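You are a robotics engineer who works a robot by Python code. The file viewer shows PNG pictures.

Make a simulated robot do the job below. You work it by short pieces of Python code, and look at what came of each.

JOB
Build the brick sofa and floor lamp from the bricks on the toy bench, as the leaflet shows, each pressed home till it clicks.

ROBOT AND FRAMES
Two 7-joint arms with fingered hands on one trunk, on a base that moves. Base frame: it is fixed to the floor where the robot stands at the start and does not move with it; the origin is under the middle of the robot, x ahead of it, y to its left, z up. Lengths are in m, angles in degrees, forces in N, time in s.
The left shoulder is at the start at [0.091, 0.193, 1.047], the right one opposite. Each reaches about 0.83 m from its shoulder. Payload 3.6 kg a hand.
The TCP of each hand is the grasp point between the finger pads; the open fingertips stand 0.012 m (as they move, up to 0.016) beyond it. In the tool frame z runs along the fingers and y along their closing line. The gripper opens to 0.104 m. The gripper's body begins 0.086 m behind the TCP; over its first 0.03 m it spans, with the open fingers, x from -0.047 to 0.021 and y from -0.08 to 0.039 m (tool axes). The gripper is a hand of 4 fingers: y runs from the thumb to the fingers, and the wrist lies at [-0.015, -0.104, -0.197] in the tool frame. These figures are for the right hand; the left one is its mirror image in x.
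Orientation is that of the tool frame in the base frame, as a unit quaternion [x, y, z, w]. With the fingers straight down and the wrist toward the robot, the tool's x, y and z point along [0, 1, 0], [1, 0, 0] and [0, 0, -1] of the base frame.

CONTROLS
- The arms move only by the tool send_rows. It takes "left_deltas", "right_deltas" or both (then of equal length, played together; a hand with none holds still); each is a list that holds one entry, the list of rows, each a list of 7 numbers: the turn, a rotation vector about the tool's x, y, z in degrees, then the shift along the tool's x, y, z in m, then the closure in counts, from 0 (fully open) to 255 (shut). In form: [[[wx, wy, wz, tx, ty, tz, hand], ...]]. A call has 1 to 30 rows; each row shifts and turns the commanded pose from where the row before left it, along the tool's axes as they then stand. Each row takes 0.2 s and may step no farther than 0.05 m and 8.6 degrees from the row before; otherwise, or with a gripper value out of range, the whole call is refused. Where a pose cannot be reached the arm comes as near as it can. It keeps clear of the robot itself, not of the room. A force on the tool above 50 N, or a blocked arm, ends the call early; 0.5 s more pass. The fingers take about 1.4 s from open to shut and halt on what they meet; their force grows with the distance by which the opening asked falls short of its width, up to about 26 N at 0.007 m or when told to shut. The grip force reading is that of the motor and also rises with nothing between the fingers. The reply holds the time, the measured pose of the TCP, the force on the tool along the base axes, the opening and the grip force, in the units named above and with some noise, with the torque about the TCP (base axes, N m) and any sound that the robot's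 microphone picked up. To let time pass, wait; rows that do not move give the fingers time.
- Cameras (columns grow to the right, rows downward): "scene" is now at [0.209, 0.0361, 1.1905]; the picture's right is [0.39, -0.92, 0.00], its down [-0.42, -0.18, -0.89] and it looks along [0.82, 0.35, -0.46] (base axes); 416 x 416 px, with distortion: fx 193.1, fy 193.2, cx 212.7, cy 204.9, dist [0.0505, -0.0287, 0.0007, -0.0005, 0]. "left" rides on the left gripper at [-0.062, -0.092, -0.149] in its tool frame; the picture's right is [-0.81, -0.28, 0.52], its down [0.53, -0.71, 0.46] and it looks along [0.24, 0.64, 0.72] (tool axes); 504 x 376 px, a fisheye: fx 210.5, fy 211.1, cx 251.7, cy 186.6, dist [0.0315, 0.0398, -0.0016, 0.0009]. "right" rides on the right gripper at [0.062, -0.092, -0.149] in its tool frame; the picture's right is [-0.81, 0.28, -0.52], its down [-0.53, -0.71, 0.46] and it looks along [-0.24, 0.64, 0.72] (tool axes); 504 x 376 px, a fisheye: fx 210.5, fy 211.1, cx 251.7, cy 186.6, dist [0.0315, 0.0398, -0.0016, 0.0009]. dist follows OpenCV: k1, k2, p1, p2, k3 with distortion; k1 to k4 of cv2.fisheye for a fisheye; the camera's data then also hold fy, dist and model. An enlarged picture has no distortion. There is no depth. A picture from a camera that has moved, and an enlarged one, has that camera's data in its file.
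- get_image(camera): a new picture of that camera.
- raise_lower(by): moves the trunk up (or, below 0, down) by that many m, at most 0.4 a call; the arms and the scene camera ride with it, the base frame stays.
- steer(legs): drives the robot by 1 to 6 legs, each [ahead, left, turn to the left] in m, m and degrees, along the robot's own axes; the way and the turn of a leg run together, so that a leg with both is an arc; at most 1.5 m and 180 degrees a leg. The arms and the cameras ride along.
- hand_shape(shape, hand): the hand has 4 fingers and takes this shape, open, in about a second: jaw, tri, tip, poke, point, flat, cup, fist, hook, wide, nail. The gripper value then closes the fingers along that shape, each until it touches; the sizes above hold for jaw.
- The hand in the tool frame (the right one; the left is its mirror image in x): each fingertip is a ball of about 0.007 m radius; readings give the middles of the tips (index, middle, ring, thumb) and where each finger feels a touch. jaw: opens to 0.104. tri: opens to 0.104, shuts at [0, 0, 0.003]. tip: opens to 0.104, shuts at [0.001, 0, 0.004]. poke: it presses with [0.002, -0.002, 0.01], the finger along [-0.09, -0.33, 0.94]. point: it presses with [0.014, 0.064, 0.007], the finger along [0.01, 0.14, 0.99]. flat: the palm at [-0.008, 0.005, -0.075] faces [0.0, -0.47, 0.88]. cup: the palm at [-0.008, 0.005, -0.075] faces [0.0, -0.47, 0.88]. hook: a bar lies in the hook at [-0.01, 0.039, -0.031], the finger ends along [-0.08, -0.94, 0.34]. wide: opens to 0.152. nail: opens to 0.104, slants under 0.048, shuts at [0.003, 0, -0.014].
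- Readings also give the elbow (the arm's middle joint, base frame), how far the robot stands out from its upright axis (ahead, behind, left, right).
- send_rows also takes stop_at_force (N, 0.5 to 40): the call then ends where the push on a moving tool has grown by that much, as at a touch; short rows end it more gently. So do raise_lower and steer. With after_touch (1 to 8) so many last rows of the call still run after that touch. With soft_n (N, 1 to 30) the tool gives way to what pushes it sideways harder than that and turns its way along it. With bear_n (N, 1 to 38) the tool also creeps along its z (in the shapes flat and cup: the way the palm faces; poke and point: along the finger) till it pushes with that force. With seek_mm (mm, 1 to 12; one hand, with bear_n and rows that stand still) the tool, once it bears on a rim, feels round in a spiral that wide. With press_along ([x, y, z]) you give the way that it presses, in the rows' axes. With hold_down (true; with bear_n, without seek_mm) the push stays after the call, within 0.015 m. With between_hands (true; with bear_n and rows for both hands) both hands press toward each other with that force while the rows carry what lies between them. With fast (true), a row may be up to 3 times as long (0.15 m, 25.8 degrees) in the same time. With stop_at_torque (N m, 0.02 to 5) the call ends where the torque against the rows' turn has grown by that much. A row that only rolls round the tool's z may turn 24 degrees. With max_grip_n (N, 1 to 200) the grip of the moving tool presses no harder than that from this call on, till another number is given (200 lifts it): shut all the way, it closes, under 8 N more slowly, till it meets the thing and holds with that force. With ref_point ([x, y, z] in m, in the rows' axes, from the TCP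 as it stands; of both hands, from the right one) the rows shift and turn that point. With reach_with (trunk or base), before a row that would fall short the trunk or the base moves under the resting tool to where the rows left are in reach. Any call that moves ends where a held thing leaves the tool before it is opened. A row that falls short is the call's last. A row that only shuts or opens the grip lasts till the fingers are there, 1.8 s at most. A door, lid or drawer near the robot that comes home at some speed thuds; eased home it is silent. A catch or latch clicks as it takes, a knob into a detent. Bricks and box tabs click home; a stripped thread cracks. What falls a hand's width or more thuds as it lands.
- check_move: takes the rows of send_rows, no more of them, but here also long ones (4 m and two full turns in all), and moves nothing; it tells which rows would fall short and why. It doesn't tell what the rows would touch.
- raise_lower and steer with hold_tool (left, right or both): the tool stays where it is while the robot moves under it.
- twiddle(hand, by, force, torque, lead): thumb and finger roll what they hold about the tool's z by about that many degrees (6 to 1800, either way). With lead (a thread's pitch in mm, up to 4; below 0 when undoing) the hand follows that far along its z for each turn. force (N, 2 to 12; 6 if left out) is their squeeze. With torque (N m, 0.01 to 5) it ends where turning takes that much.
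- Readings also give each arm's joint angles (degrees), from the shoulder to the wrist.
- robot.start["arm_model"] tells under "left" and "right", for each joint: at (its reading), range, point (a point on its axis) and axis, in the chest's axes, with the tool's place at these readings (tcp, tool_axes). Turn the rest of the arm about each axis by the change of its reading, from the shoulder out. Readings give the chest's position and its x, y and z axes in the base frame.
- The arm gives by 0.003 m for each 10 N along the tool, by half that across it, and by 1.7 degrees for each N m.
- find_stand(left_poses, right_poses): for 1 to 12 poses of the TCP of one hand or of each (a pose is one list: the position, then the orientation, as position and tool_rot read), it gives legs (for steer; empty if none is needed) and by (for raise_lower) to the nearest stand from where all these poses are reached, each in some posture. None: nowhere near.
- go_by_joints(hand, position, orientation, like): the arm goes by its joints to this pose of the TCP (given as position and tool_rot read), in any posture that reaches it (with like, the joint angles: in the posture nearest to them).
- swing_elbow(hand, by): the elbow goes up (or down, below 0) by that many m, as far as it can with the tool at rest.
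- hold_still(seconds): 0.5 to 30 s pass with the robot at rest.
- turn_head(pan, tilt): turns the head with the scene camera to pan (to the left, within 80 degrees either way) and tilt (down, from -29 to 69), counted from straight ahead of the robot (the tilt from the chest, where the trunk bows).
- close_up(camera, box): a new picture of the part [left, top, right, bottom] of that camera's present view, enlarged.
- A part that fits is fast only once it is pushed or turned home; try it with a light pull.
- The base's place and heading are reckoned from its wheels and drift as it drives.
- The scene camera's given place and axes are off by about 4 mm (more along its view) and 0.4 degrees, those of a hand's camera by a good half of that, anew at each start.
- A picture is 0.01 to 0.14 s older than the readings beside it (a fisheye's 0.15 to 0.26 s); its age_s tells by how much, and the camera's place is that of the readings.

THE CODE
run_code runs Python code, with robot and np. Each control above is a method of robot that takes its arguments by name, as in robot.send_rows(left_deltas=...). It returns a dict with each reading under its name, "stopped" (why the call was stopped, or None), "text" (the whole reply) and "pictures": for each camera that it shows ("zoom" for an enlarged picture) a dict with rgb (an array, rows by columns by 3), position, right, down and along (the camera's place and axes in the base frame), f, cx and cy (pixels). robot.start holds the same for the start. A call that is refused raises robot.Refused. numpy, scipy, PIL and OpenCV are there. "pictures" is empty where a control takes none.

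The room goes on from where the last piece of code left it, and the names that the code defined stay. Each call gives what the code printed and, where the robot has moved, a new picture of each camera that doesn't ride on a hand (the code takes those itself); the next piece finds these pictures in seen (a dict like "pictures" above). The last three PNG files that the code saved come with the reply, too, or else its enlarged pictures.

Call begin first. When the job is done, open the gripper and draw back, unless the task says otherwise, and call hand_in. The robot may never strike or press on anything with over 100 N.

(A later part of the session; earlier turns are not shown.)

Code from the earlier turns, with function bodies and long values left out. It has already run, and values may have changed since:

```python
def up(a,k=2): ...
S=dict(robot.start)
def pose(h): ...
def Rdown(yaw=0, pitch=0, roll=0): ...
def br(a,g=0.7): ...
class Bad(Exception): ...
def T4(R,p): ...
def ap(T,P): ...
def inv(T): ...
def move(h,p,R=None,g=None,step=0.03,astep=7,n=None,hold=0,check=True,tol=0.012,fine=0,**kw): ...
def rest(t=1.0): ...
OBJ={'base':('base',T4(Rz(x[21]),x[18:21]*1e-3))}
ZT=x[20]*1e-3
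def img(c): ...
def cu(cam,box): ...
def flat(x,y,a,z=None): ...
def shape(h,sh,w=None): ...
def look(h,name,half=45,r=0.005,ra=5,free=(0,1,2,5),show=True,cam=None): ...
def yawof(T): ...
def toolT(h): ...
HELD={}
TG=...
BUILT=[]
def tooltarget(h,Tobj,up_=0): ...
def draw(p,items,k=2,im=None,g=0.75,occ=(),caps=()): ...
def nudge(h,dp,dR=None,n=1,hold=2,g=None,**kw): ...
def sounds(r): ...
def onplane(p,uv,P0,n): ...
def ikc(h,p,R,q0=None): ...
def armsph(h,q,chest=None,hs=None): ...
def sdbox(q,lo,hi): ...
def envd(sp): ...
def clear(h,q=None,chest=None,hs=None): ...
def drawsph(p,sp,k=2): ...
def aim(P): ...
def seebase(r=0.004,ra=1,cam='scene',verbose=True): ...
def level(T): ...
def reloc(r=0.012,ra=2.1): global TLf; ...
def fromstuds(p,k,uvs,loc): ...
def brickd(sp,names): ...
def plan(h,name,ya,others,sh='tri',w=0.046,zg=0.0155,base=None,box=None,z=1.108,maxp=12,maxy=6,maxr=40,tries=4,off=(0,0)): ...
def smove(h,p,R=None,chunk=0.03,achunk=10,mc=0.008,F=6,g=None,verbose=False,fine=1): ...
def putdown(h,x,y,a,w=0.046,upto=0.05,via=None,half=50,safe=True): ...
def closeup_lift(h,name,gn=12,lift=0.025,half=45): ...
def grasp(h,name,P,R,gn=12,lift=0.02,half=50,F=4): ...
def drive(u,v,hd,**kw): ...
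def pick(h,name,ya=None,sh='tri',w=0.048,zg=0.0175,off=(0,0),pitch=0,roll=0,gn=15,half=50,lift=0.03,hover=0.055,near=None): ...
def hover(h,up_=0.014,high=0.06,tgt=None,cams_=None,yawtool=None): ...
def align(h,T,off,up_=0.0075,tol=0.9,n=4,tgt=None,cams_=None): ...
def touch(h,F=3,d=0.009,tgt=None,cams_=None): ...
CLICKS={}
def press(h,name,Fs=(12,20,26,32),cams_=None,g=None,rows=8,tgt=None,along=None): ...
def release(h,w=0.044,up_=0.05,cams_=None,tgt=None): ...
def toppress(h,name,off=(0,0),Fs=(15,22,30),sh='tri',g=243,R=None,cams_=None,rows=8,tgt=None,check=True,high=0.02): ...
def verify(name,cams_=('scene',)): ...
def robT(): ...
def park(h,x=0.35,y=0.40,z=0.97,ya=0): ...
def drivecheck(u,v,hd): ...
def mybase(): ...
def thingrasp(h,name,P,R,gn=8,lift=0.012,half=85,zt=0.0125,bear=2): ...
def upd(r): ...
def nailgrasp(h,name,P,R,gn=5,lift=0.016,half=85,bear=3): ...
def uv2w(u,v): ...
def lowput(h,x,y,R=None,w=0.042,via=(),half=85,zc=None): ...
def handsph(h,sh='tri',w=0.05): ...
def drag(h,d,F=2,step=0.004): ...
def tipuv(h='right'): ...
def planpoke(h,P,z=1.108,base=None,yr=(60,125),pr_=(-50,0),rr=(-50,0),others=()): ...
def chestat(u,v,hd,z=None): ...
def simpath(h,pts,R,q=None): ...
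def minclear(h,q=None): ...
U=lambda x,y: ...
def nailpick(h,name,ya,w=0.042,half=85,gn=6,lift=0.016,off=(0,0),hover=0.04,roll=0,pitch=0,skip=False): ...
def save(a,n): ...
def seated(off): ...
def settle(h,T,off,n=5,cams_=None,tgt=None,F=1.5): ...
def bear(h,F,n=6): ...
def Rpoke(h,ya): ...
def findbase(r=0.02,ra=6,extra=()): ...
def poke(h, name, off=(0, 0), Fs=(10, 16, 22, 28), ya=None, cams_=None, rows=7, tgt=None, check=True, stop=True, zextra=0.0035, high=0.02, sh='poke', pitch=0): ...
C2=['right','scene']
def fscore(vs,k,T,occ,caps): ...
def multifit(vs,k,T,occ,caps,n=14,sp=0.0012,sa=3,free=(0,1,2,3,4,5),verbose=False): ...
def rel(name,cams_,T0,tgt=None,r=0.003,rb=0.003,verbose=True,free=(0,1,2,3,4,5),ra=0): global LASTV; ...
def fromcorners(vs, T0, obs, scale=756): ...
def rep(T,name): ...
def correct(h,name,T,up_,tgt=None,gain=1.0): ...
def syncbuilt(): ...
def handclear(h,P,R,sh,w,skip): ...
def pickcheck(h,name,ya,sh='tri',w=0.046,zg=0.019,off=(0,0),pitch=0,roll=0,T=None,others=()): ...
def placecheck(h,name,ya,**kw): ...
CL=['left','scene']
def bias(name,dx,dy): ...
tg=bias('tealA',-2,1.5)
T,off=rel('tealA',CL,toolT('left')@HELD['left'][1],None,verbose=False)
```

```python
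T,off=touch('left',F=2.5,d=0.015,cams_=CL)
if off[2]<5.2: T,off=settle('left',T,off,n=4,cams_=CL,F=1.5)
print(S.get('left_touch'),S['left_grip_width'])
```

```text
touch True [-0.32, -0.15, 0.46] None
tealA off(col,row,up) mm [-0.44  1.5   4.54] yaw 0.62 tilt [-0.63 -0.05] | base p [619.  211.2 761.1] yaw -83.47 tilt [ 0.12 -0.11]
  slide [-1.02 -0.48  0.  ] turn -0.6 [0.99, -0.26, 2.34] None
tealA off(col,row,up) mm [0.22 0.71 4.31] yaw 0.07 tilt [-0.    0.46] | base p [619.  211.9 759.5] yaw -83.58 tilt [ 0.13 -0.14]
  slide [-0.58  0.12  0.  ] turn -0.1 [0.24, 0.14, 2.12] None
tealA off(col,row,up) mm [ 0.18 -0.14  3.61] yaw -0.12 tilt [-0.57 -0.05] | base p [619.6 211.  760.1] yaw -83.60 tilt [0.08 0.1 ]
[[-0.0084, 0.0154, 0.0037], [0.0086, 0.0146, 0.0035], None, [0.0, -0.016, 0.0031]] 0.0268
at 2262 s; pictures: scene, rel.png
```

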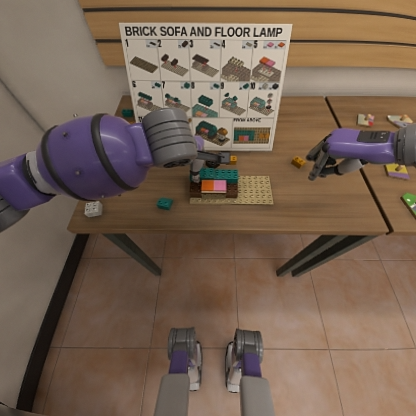

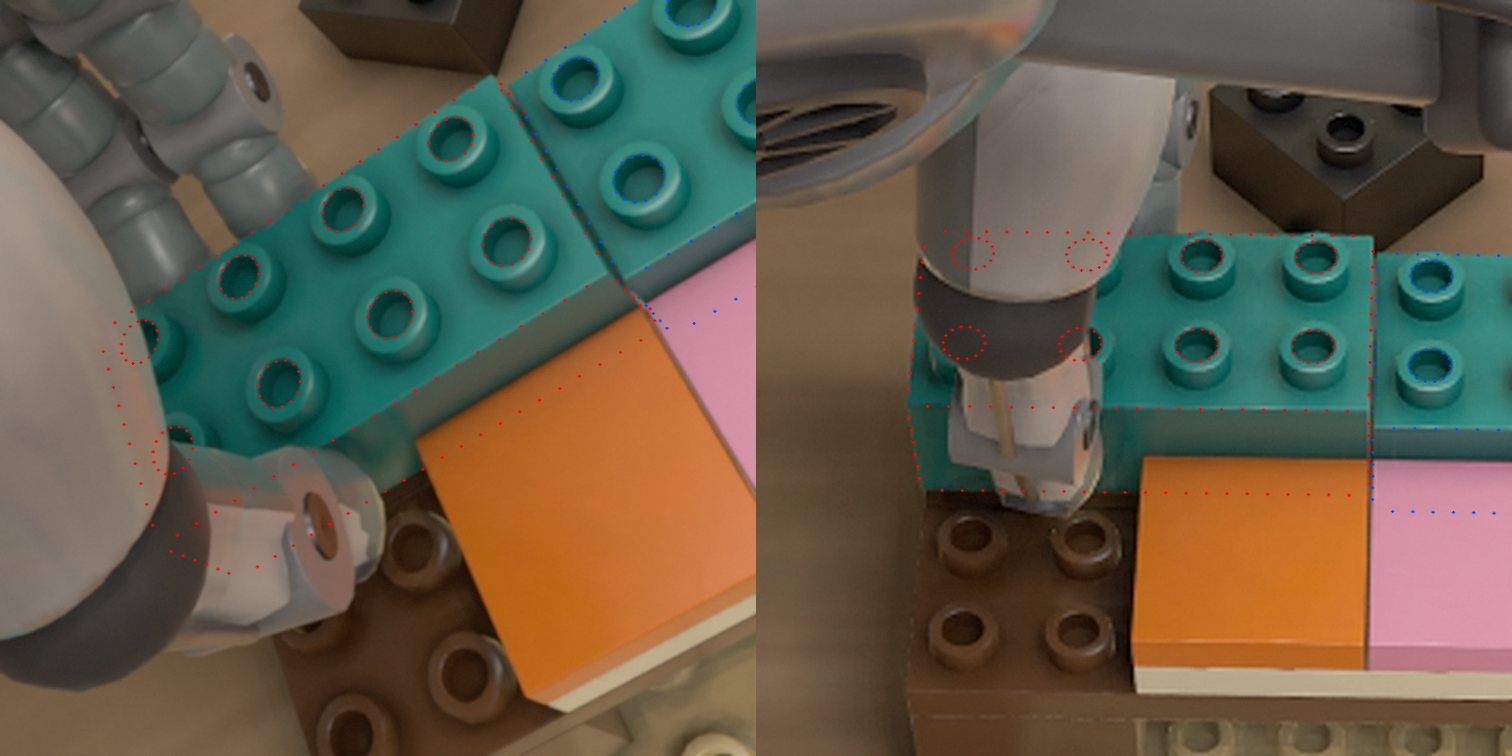

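```python
def finish(h,name,w=0.042,Fs=(10,16,22,28),off_=(0,0),ya=7,cams_=None,**kw):
    bear(h,1,3)
    T,off=release(h,w=w,cams_=cams_ or [h,'scene'])
    if not seated(off): print('NOT SEATED');return T,off
    T,off=poke(h,name,off=off_,sh='tip',ya=ya,cams_=['scene',h],Fs=Fs,**kw)
    print(CLICKS.get(name))
    if CLICKS.get(name) and abs(off[2])<0.5 and np.hypot(*off[:2])<0.6: BUILT.append(name);print('BUILT',name)
    return T,off
T,off=finish('left','tealA')
```

```text
bear 1 dz 0.0 [0.53, 0.45, 1.78] None None 0.0273
None None
tealA off(col,row,up) mm [ 0.15 -0.1   3.47] yaw -0.09 tilt [-0.53  0.21] | base p [617.4 212.2 761.1] yaw -83.71 tilt [0.11 0.  ]
smove ok; least clearance 140 mm [ 94.  32. -69. 120.  35. -99.  74.]
  finger off [2.6 0.9 0. ]
  finger off [-0.7 -2.3  0. ]
  finger off [0.5 1.8 0. ]
touch True [ 0.6  0.5 -5.8] None
bear 10 dz -1.2 [0.02, 0.91, 7.84] None None 0.0002
     None
bear 16 dz -0.4 [-0.3, 1.19, 14.66] None None 0.0002
     [[-0.0008, -0.0022, 0.0016], None, None, [0.0046, 0.0006, 0.0032]]
bear 22 dz -2.4 [-2.1, 1.81, 20.41] None None 0.0002
     [[-0.0021, -0.0036, 0.002], None, None, [0.0055, 0.0003, 0.0038]]
bear 28 dz -0.5 [-2.71, 1.43, 26.72] click None 0.0002
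     [[-0.0022, -0.0029, 0.0021], None, None, [0.0042, -0.0011, 0.0049]]
bear 4 dz 1.0 [1.04, 0.27, 8.38] None None 0.0002
  base moved [-0.  -0.8  0. ] turned 0.6
tealA off(col,row,up) mm [ 0.17 -0.02 -0.18] yaw -0.07 tilt [-0.16  0.07] | base p [617.4 211.5 759.6] yaw -83.05 tilt [ 0.   -0.07]
[('click', 28)]
BUILT tealA
at 2322 s; pictures: scene, base.png, rel.png
```

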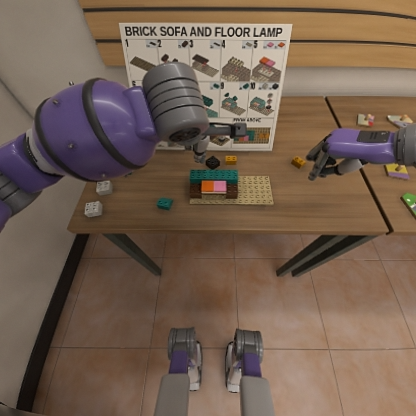

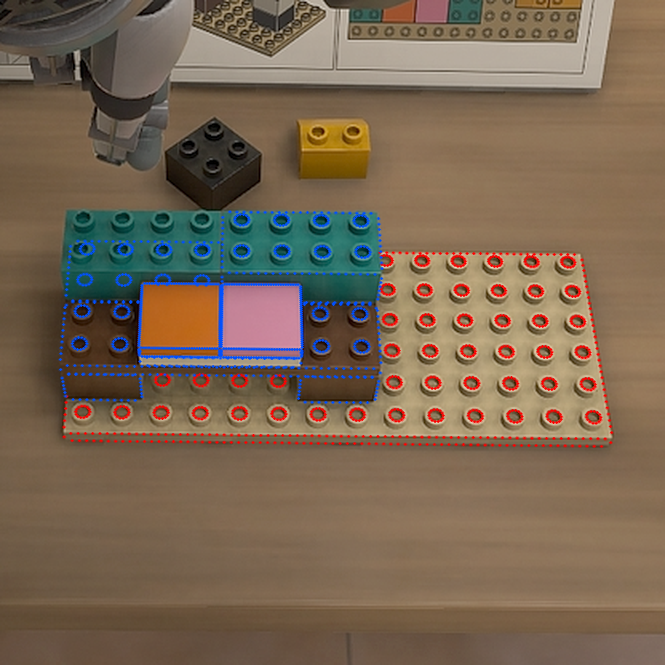

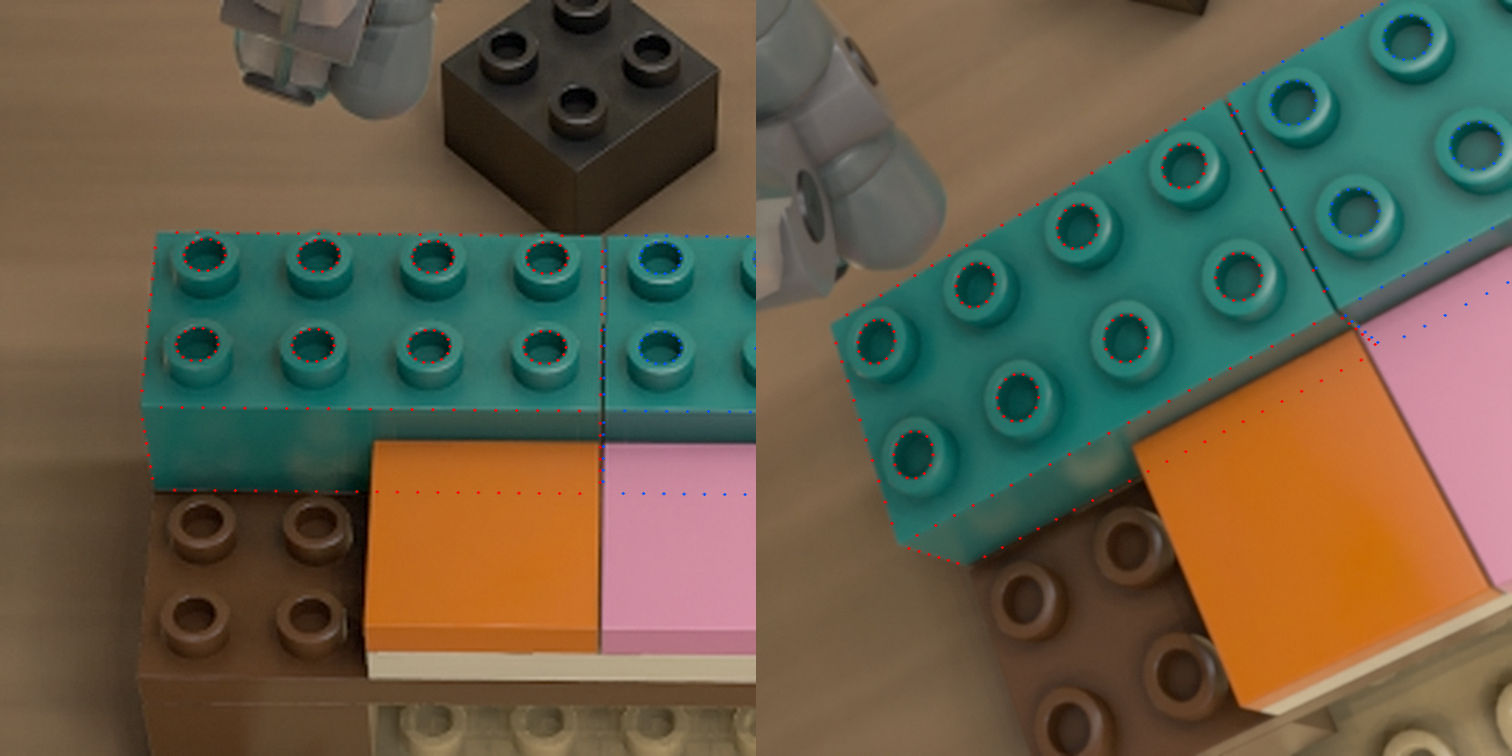

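```python
smove('left',[0.62,0.50,0.88],Rdown(-20,0),chunk=0.07,achunk=18,fine=0);rest(0.8)
for n in ['teal2A','teal2B','tealB']: look('left',n,40,r=0.008,show=False)
v=img('left');save(draw(v,[OBJ[n] for n in ['teal2A','teal2B','tealB','yplate','tslopeB']],2.5),'v.png')
pickcheck('left','teal2A',-5,zg=0.02,w=0.044,off=(0,0.003));pickcheck('left','teal2B',-42,zg=0.02,w=0.044)
Tt=OBJ['base'][1]@TG['teal2A']@T4(np.eye(3),[0,0,0.0035])
for o in(0,-0.003,-0.005): pickcheck('left','teal2A',-83,T=Tt,zg=0.02,w=0.03,off=(0,o))
Tt=OBJ['base'][1]@TG['teal2B']@T4(np.eye(3),[0,0,0.0035])
pickcheck('left','teal2B',-83,T=Tt,zg=0.02,w=0.03,off=(0,-0.003));pickcheck('right','teal2B',97,T=Tt,zg=0.02,w=0.03,off=(0,-0.003))
```

```text
smove ok; least clearance 132 mm [ 90.  70. -58. 114.  70. -60.  17.]
coarse 0.82 0.0 [-0.8  0.  -0. ]
  teal2A n [161] med 0.20 inl 1.00 dx [ 0.65  0.8  -1.09  0.28]
teal2A p [678.6 583.5 758.9] yaw -3.89 tilt [0. 0.]
coarse 0.02 -2.5 [-6.4  8.  -0. ]
numpy/_core/fromnumeric.py:3860: RuntimeWarning: Mean of empty slice.
  return _methods._mean(a, axis=axis, dtype=dtype,
numpy/_core/_methods.py:144: RuntimeWarning: invalid value encountered in scalar divide
  ret = ret.dtype.type(ret / rcount)
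code37:30: RuntimeWarning: Mean of empty slice.
  if verbose: print(' ',tag,'n',[len(m[0]) for m in ms],'med %.2f inl %.2f'%(np.median(np.abs(r)),(np.abs(r)<1).mean()),'dx',x.round(2))
  teal2B n [0] med nan inl nan dx [0. 0. 0. 0.]
teal2B p [739.4 567.9 759.9] yaw 46.29 tilt [0. 0.]
coarse 0.58 0.0 [-0.8  0.  -0. ]
  tealB n [170] med 0.20 inl 1.00 dx [ 0.24  0.42 -0.34  0.  ]
tealB p [664.  527.6 759.6] yaw 7.09 tilt [0. 0.]
teal2A left yaw -4 [(-1.7, 'teal2B', 23), (24.1, 'tealB', 25), (51.0, 'whiteB', 16)] ({'board': (66.0, 32), 'wedge': (147.0, 32), 'wall': (297.0, 32), 'table': (7.0, 36)}, np.float64(0.0), array([ 83.,  62., -61.,  90.,  61., -48.,  19.]))
teal2B left yaw -44 [(10.6, 'teal2A', 16), (22.8, 'yplate', 30), (39.9, 'tealB', 18)] ({'board': (9.0, 32), 'wedge': (93.0, 32), 'wall': (240.0, 21), 'table': (8.0, 36)}, np.float64(0.0), array([ 91.,  41., -51.,  50.,  91., -65., -55.]))
teal2A left yaw -83 [(-0.7, 'orange', 32), (-0.7, 'tealA', 32), (1.7, 'cream', 32)] ({'board': (161.0, 40), 'wedge': (161.0, 40), 'wall': (403.0, 10), 'table': (43.0, 36)}, np.float64(0.0), array([ 88.,  42., -63., 103.,  89., -68., -38.]))
teal2A left yaw -83 [(-0.7, 'orange', 32), (1.7, 'cream', 32), (2.3, 'tealA', 32)] ({'board': (163.0, 40), 'wedge': (163.0, 40), 'wall': (406.0, 10), 'table': (43.0, 36)}, np.float64(0.0), array([ 88.,  42., -63., 104.,  89., -68., -38.]))
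teal2A left yaw -83 [(-0.7, 'orange', 32), (1.7, 'cream', 32), (4.3, 'tealA', 32)] ({'board': (165.0, 40), 'wedge': (165.0, 40), 'wall': (408.0, 10), 'table': (43.0, 36)}, np.float64(0.0), array([ 88.,  43., -63., 104.,  88., -68., -37.]))
teal2B left yaw -83 [(0.2, 'pink', 18), (2.6, 'cream', 18), (4.3, 'tealC', 32)] ({'board': (162.0, 40), 'wedge': (162.0, 40), 'wall': (405.0, 10), 'table': (43.0, 36)}, np.float64(0.0), array([ 92.,  28., -69.,  99.,  81., -66., -27.]))
teal2B right yaw 97 [(-0.8, 'pink', 32), (1.6, 'cream', 32), (2.3, 'tealC', 32)] ({'board': (163.0, 40), 'wedge': (163.0, 40), 'wall': (403.0, 10), 'table': (43.0, 36)}, np.float64(0.0), array([101.,  40., -80., 102.,  95., -58., -37.]))
at 2341 s; pictures: scene, v.png
```

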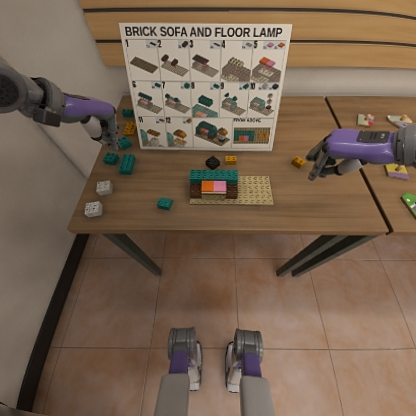

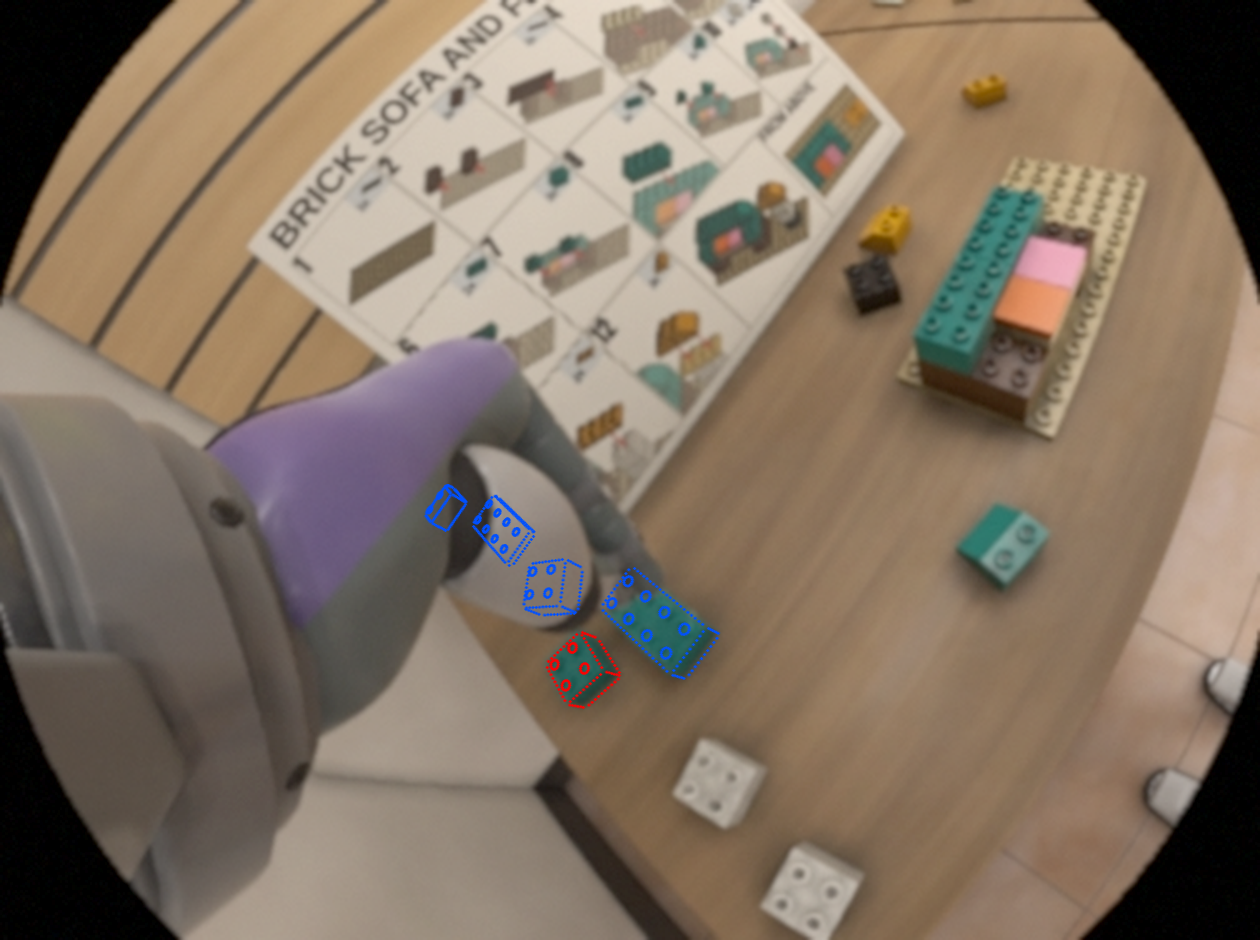

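```python
OBJ['teal2B']=('b22',flat(0.7497,0.567,48.8))
look('left','teal2B',18,r=0.008,cam='scene')
pickcheck('left','teal2A',-5,zg=0.02,w=0.044,off=(0,0.003));pickcheck('left','teal2A',-95,zg=0.02,w=0.040,off=(-0.003,0));pickcheck('left','teal2B',-42,zg=0.02,w=0.044,others=['teal2A'])
pickcheck('left','teal2B',-42,zg=0.02,w=0.044,others=['teal2A'],roll=-10)
```

```text
coarse 0.78 0.0 [ 0.8  0.  -0. ]
  teal2B n [136] med 0.20 inl 0.99 dx [-0.6   0.31 -0.02 -0.07]
teal2B p [749.6 567.4 759.9] yaw 48.73 tilt [0. 0.]
teal2A left yaw -4 [(5.5, 'teal2B', 23), (24.1, 'tealB', 25), (51.0, 'whiteB', 16)] ({'board': (66.0, 32), 'wedge': (147.0, 32), 'wall': (297.0, 32), 'table': (7.0, 36)}, np.float64(0.0), array([ 83.,  62., -61.,  90.,  61., -48.,  19.]))
teal2A left yaw -94 [(-3.5, 'tealB', 30), (34.3, 'teal2B', 34), (63.1, 'whiteB', 23)] ({'board': (63.0, 40), 'wedge': (130.0, 40), 'wall': (268.0, 10), 'table': (7.0, 36)}, np.float64(0.0011), array([ 104.,   28.,  -51.,   11.,   90.,  -98., -119.]))
teal2B left yaw -41 [(12.5, 'yplate', 32), (44.2, 'tealB', 18), (101.5, 'tslopeB', 33)] ({'board': (10.0, 32), 'wedge': (93.0, 32), 'wall': (230.0, 21), 'table': (8.0, 36)}, np.float64(0.0), array([ 92.,  39., -51.,  48.,  90., -64., -54.]))
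teal2B left yaw -41 [(12.7, 'yplate', 32), (43.7, 'tealB', 18), (95.0, 'tslopeB', 33)] ({'board': (13.0, 32), 'wedge': (96.0, 32), 'wall': (222.0, 21), 'table': (9.0, 36)}, np.float64(0.0009), array([103.,  26., -46.,  11.,  91., -74., -70.]))
at 2343 s; pictures: look.png
```

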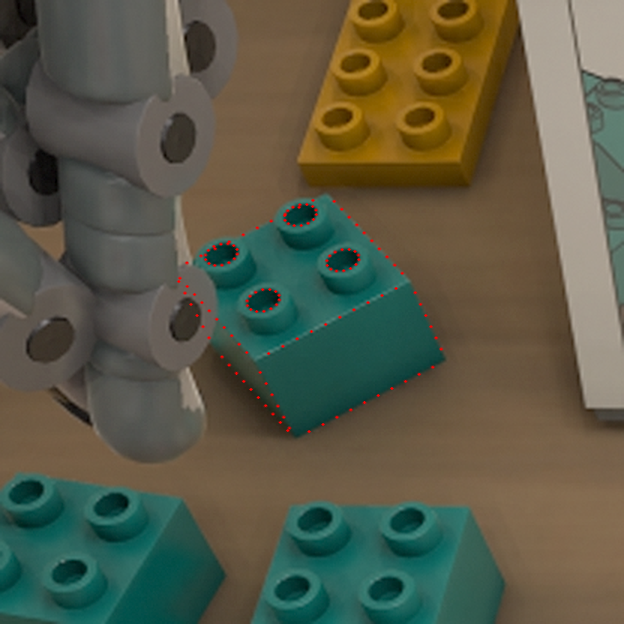

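```python
def pick2(h,name,ya,sh='tri',w=0.044,zg=0.02,off=(0,0),pitch=0,roll=0,gn=8,half=45,lift=0.03,hover=0.055,skip=False,tol=0.001):
    k,T=OBJ[name];T[2,3]=ZT;dy=round((ya-yawof(T))/90)*90
    p0=pose(h)[0];R=Rdown(yawof(T)+dy,pitch,roll);P=ap(T,[off[0],off[1],hover]);zt=max(p0[2],P[2]+0.01)
    if not skip:
        if p0[2]<zt-0.002: move(h,[p0[0],p0[1],zt],step=0.008)
        shape(h,sh,w)
        smove(h,[P[0],P[1],max(P[2],min(zt,0.88))],R,chunk=0.06,achunk=16,fine=0)
    smove(h,P,R,fine=0);rest(0.8)
    look(h,name,half);T=OBJ[name][1];T[2,3]=ZT;R=Rdown(yawof(T)+dy,pitch,roll);P=ap(T,[off[0],off[1],zg])
    smove(h,P+[0,0,0.018],R,F=3)
    r=move(h,P+[0,0,0.002],R,step=0.003,stop_at_force=3)
    if r['stopped']: raise Bad('touch on the way down %s %s'%((pose(h)[0]-P).round(4),S[h+'_contact_force']))
    for i in range(4):
        rest(0.8);look(h,name,half,r=0.003,ra=0);T=OBJ[name][1];Tz=T.copy();Tz[2,3]=0.5*(T[2,3]+ZT);e=ap(Tz,[off[0],off[1],zg])-pose(h)[0];print('  err',(e*1e3).round(1))
        if (np.hypot(*e[:2])<tol*1.3 and abs(e[2])<tol*0.7) or i==3: break
        nudge(h,e*[0.7,0.7,0.85],hold=0,stop_at_force=3)
    return closeup_lift(h,name,gn,lift,half)
v=pick2('left','teal2A',-4,w=0.042,zg=0.02,off=(0,-0.0025))
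```

```text
smove ok; least clearance 87 mm [ 92.  65. -56.  97.  66. -62.  20.]
smove ok; least clearance 63 mm [ 86.  63. -60.  93.  62. -53.  20.]
coarse 0.70 0.0 [ 0.  0. -0.]
  teal2A n [134] med 0.18 inl 0.97 dx [ 0.25  0.23 -0.59  0.09]
teal2A p [678.8 583.7 759.4] yaw -3.81 tilt [0. 0.]
smove ok; least clearance 59 mm [ 84.  63. -60.  92.  62. -51.  20.]
coarse 0.54 -0.0 [ 0.  -1.6 -0. ]
  teal2A n [109] med 0.20 inl 0.97 dx [ 1.06  0.41 -1.26 -0.12]
teal2A p [679.8 582.4 758.7] yaw -3.93 tilt [0. 0.]
  err [-0.2  0.  -0.7]
width 0.0265 force 8.1 [[-0.0074, 0.0154, 0.0035], [0.0085, 0.0162, 0.0042], None, [-0.001, -0.0158, 0.0031]] [0.49, 0.01, -0.02] ['stops so far: 3']
lifted: width 0.0275 [-0.15, -0.2, -0.26] ['stops so far: 3']
coarse 0.49 0.0 [1.6 0.8 0. ]
  teal2A n [88] med 0.23 inl 0.90 dx [-0.63 -0.51  1.24  0.29  0.52 -0.58]
teal2A p [679.8 583.5 791.1] yaw -4.51 tilt [ 0.5  -0.33] in tool [ 2.9  0.8 20.1]
at 2375 s; pictures: scene, look.png
```

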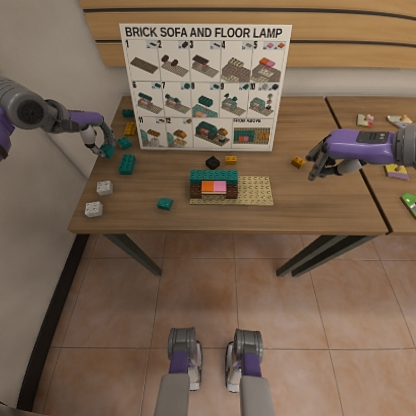

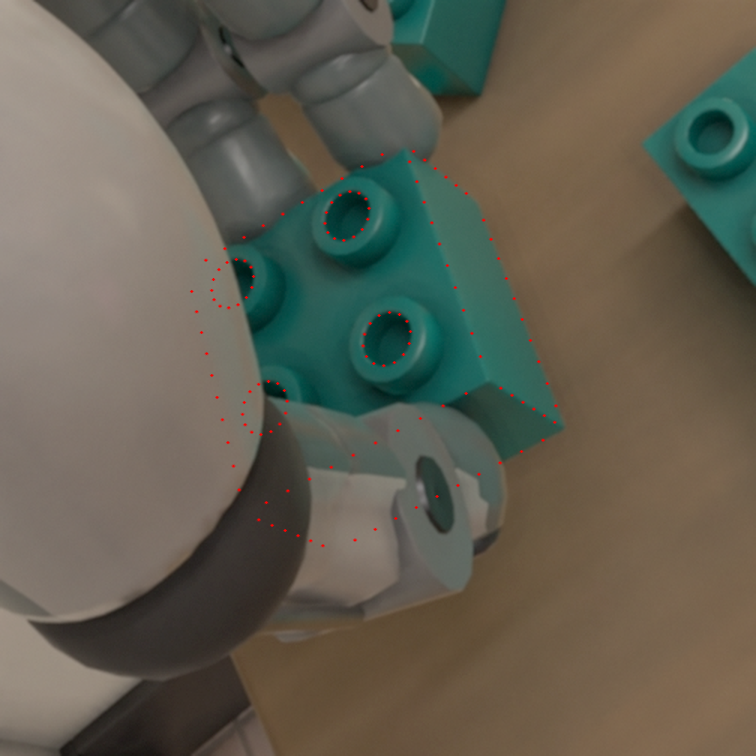

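```python
tg=bias('teal2A',-1.5,-1.8)
p0,R0=pose('left');smove('left',[0.64,0.50,0.87],R0,chunk=0.05,fine=0)
T,off=hover('left',up_=0.028,high=0.05,cams_=CL,tgt=tg,yawtool=-83)
T,off=align('left',T,off,up_=0.023,tol=0.9,cams_=CL,tgt=tg,n=3)
nudge('left',[0,0,-0.007],n=7,hold=0,stop_at_force=2.5);rest(0.8)
T,off=rel('teal2A',CL,toolT('left')@HELD['left'][1],None,verbose=False);HELD['left']=('teal2A',inv(toolT('left'))@T);print(HELD['left'][1][:3,3])
```

```text
smove ok; least clearance 68 mm [ 89.  66. -59. 114.  56. -66.  39.]
smove ok; least clearance 119 mm [ 95.  44. -64. 107.  94. -70. -33.]
smove ok; least clearance 166 mm [ 92.  44. -64. 105.  92. -68. -36.]
  left n [197, 915] med 0.53 inl 0.79 dx [ 0.03  0.21 -0.16 -0.2  -0.22  0.03]
  scene n [405, 1369] med 0.19 inl 0.95 dx [-0.06 -0.03 -0.21 -0.02 -0.06  0.  ]
  teal2A n [87, 127] med 0.41 inl 0.85 dx [ 0.4  -0.88 -0.01 -1.92 -0.76 -1.52]
teal2A off(col,row,up) mm [ 1.16 -0.09 26.24] yaw 0.57 tilt [-0.78  1.86] | base p [615.4 211.6 759.5] yaw -83.02 tilt [0.18 0.17]
  asked [-0.8   0.73 -3.31] got [-0.3  0.  -3.2] rot asked [ 0.99 -1.76 -0.56] got [ 1.14 -1.77 -0.34]
teal2A off(col,row,up) mm [ 0.14 -0.82 23.  ] yaw 0.43 tilt [ 0.42 -0.46] | base p [616.  212.  760.6] yaw -83.11 tilt [-0.01  0.03]
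teal2A off(col,row,up) mm [-1.16 -0.36 16.03] yaw 0.44 tilt [-0.37 -2.09] | base p [615.6 210.7 761.3] yaw -83.12 tilt [0.06 0.11]
[0.0028 0.0015 0.0199]
at 2420 s; pictures: scene, rel.png
```

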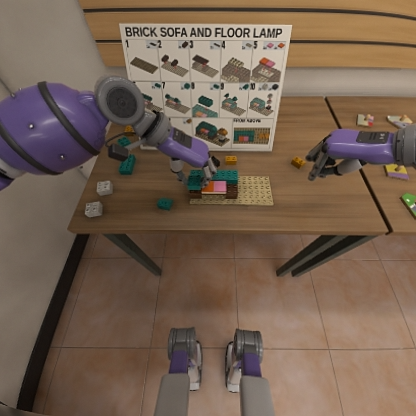

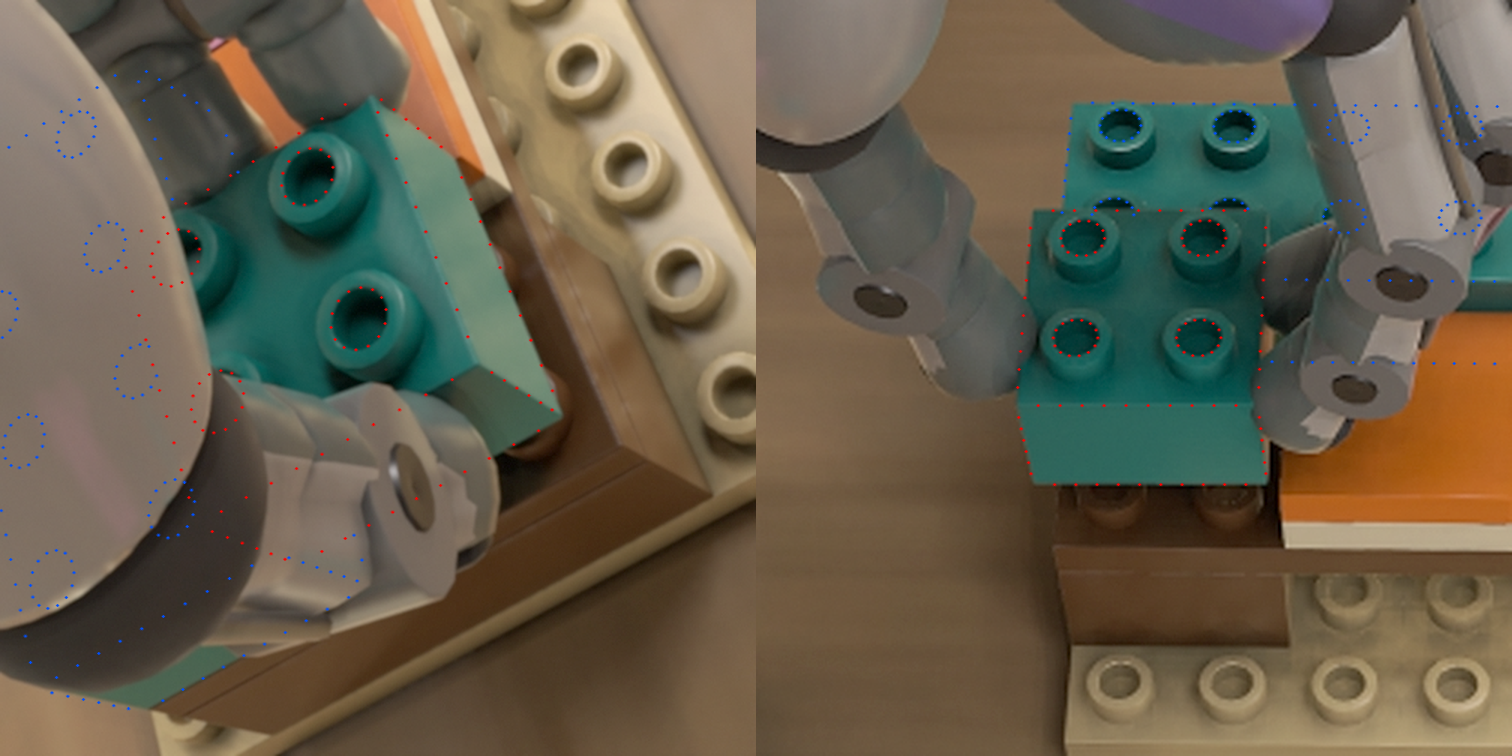

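```python
CL3=['scene','left','right']
nudge('left',OBJ['base'][1][:3,1]*-0.0006,hold=1)
T,off=touch('left',F=2,d=0.015,cams_=CL3)
print(S.get('left_touch'),S['left_grip_width'],HELD['left'][1][:3,3])
```

```text
touch True [0.41, 0.26, 0.11] None
teal2A off(col,row,up) mm [-1.91 -0.73  4.83] yaw -0.24 tilt [ 0.55 -2.05] | base p [617.3 211.3 759.7] yaw -83.05 tilt [0.08 0.02]
[[-0.009, 0.0159, 0.0047], [0.0092, 0.0158, 0.0042], None, [-0.001, -0.0157, 0.0034]] 0.0255 [0.0031 0.0004 0.0205]
at 2434 s; pictures: scene, rel.png
```

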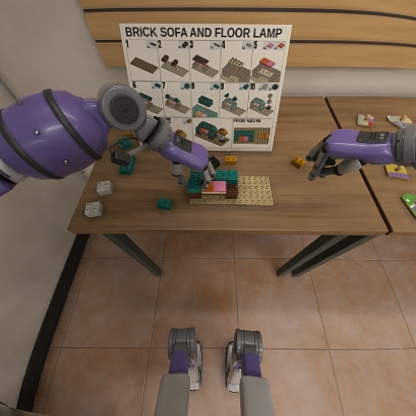

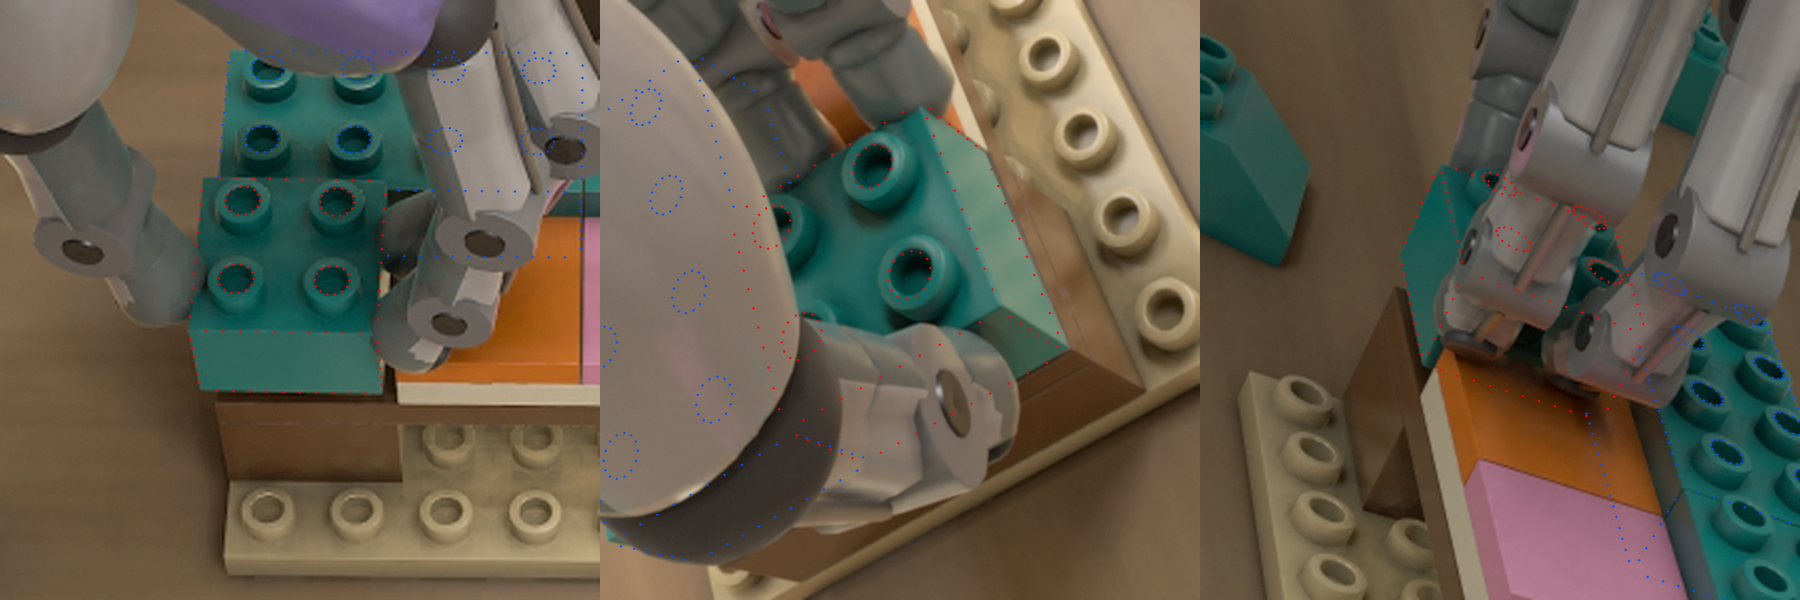

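```python
T,off=settle('left',T,off,n=3,cams_=['scene','left'],F=1.5)
print(S.get('left_touch'),S['left_grip_width'],HELD['left'][1][:3,3])
```

```text
slide [ 0.76 -1.46  0.  ] turn 0.2 [-0.45, 0.1, 0.8] None
teal2A off(col,row,up) mm [-0.73  0.25  4.66] yaw -0.50 tilt [ 0.51 -1.74] | base p [617.2 211.3 759.8] yaw -83.07 tilt [0.07 0.  ]
  slide [-0.13 -0.64  0.  ] turn 0.5 [-0.01, 0.32, 2.25] None
teal2A off(col,row,up) mm [-0.04 -0.66  4.22] yaw 0.77 tilt [ 0.62 -1.83] | base p [617.2 211.3 759.8] yaw -83.06 tilt [0.09 0.01]
  slide [0.54 0.08 0.  ] turn -0.8 [-0.17, 0.25, 2.61] None
teal2A off(col,row,up) mm [-0.13  0.27  4.29] yaw -0.29 tilt [ 0.96 -0.85] | base p [617.3 211.3 759.8] yaw -83.07 tilt [0.06 0.  ]
[[-0.0099, 0.0183, 0.0069], [0.0089, 0.0157, 0.0048], None, [-0.0004, -0.0154, 0.0034]] 0.0257 [ 0.0041 -0.      0.0203]
at 2457 s; pictures: scene, rel.png
```

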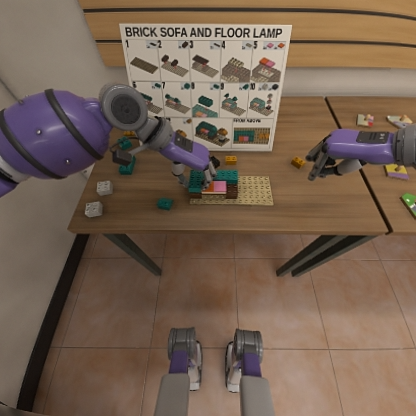

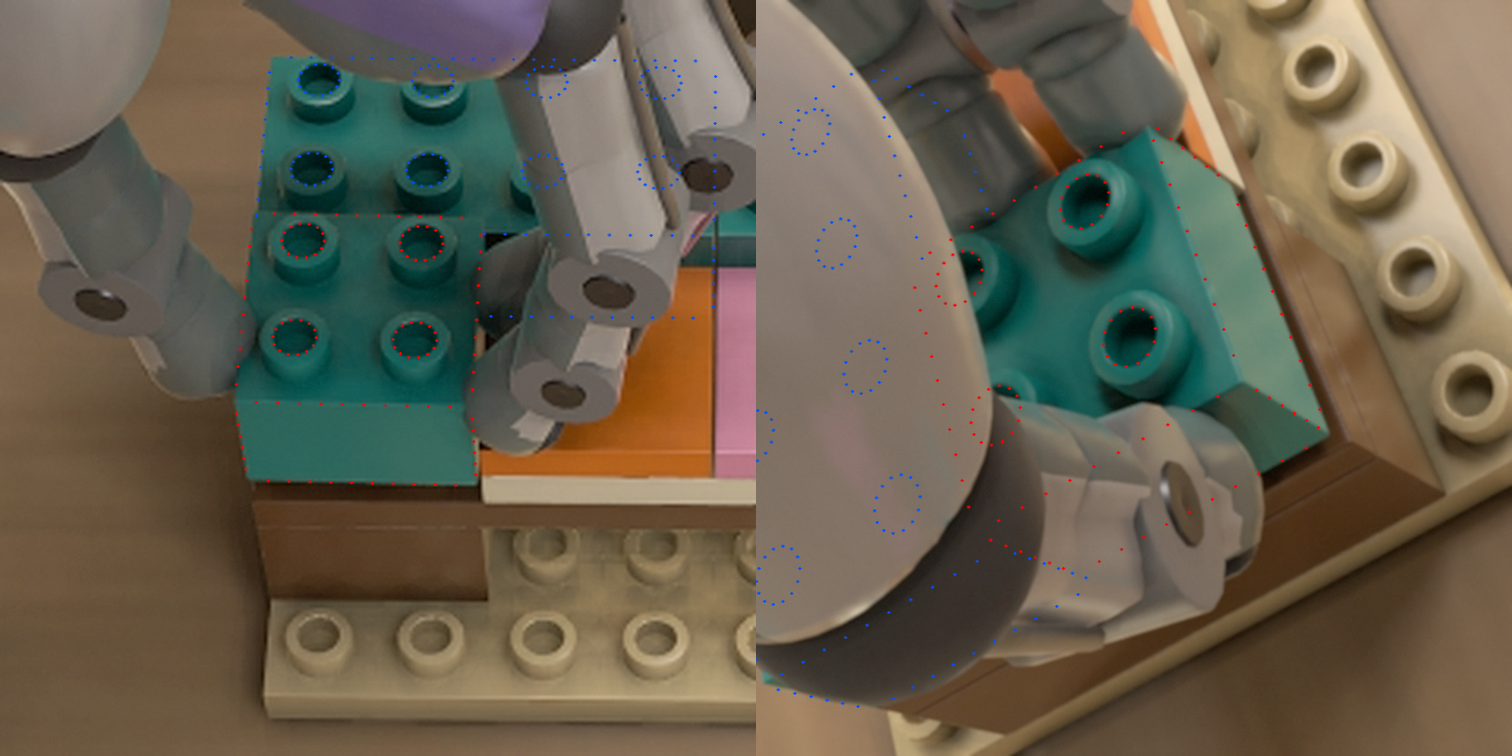

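```python
bear('left',1,5)
T,off=release('left',w=0.040,cams_=['scene','left','right'])
```

```text
bear 1 dz 0.1 [-0.26, -0.26, 1.13] None None 0.0275
None None
teal2A off(col,row,up) mm [-0.05 -0.03  3.62] yaw 0.10 tilt [-0.84  0.48] | base p [617.3 211.3 759.8] yaw -83.13 tilt [0.06 0.01]
at 2473 s; pictures: scene, rel.png
```

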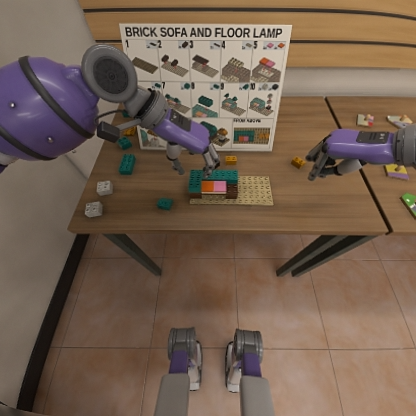

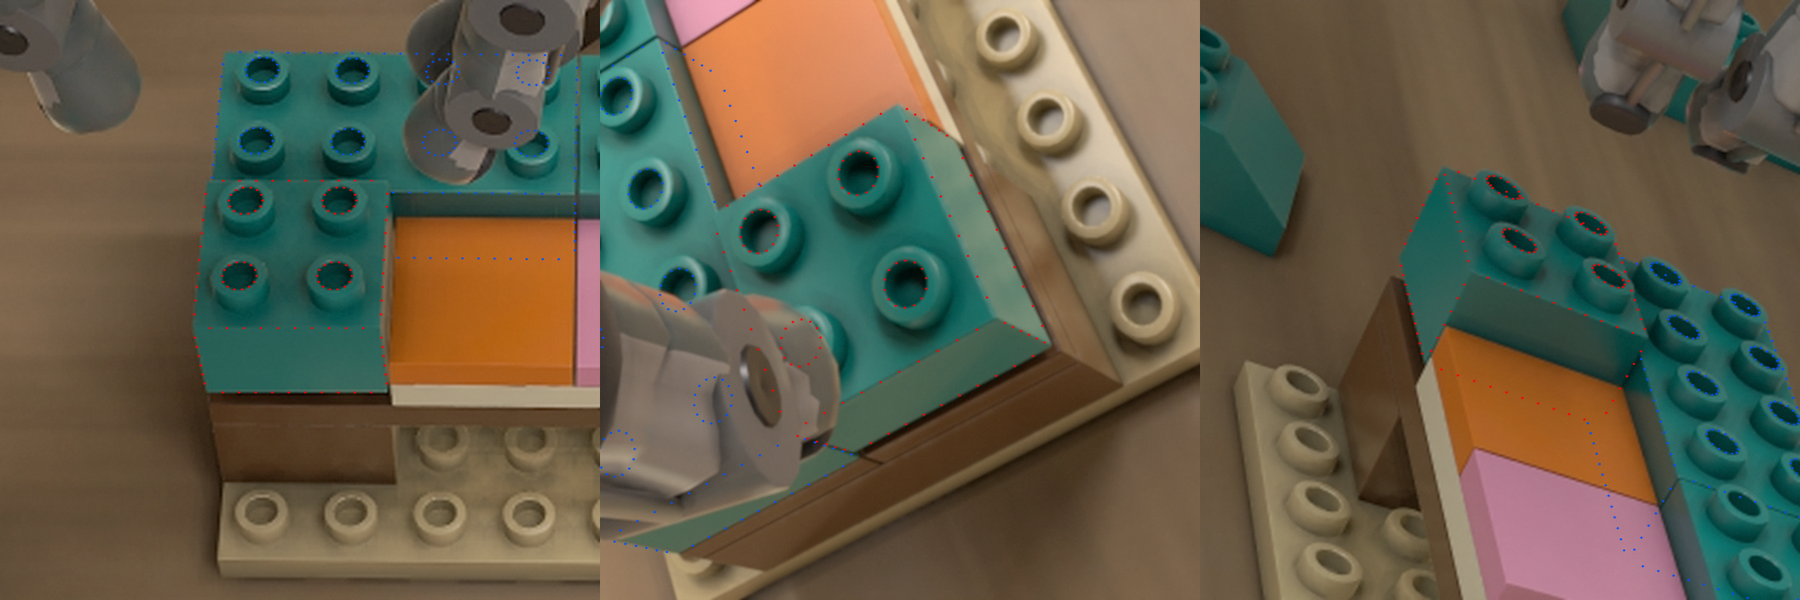

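```python
def presshome(h,name,Fs=(8,13,18,24),off_=(0,0),ya=7,cams_=None,**kw):
    T,off=poke(h,name,off=off_,sh='tip',ya=ya,cams_=cams_ or ['scene',h],Fs=Fs,**kw)
    print(CLICKS.get(name))
    if CLICKS.get(name) and abs(off[2])<0.5 and np.hypot(*off[:2])<0.6 and name not in BUILT: BUILT.append(name);print('BUILT',name)
    return T,off
T,off=presshome('left','teal2A')
```

```text
smove ok; least clearance 161 mm [  90.   34.  -65.  128.   34. -103.   75.]
  finger off [0.6 1.1 0. ]
  finger off [-0.   0.6  0. ]
touch True [-1.7  0.4 -1.8] None
bear 8 dz -8.9 [-0.05, 0.14, 4.07] None None 0.0
     [[-0.0034, -0.0069, 0.0008], None, None, None]
bear 4 dz -2.6 [1.04, 0.52, 2.92] None None 0.0
  base moved [ -6.8 -12.8  -1.7] turned -2.4
teal2A off(col,row,up) mm [ 1.14 -2.24  0.91] yaw -2.54 tilt [-0.57  0.77] | base p [608.  195.2 758.6] yaw -86.65 tilt [-0.06  0.87]
None
at 2526 s; pictures: scene, base.png, rel.png
```

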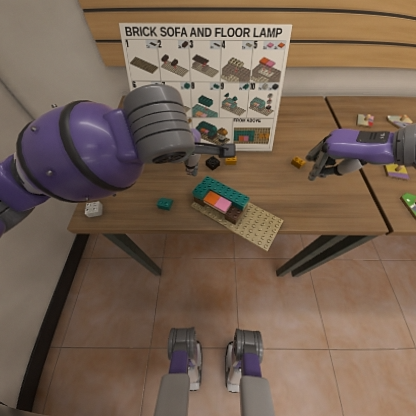

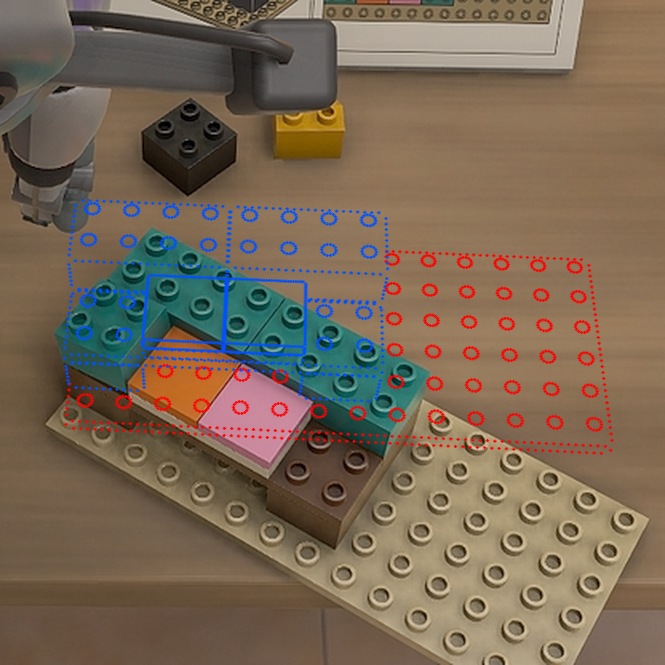

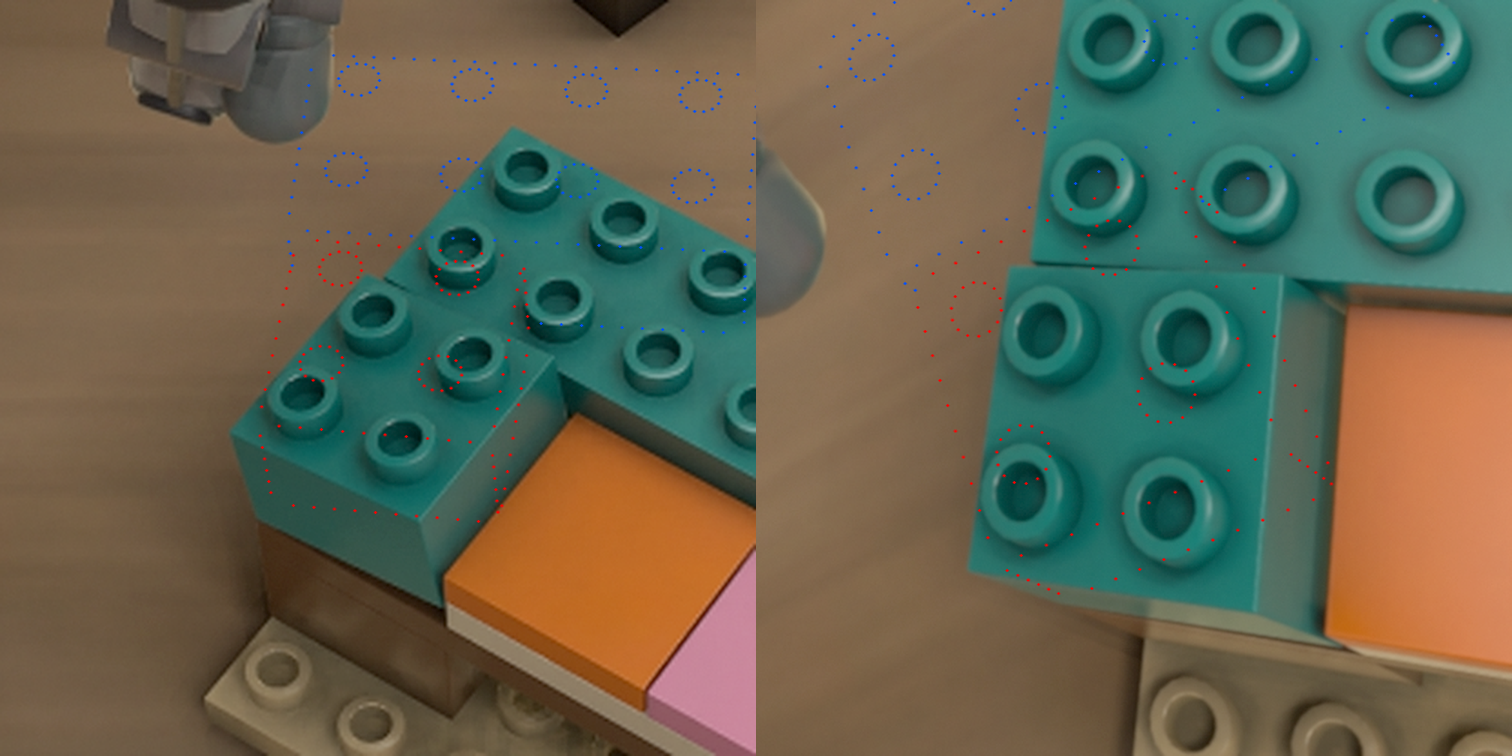

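```python
full=img('scene');v=cu('scene',[180,165,300,265])
save(br(up(v['rgb'],2.5)),'v.png');print(v['rgb'].shape)
```

```text
(416, 416, 3)
at 2528 s; pictures: v.png
```

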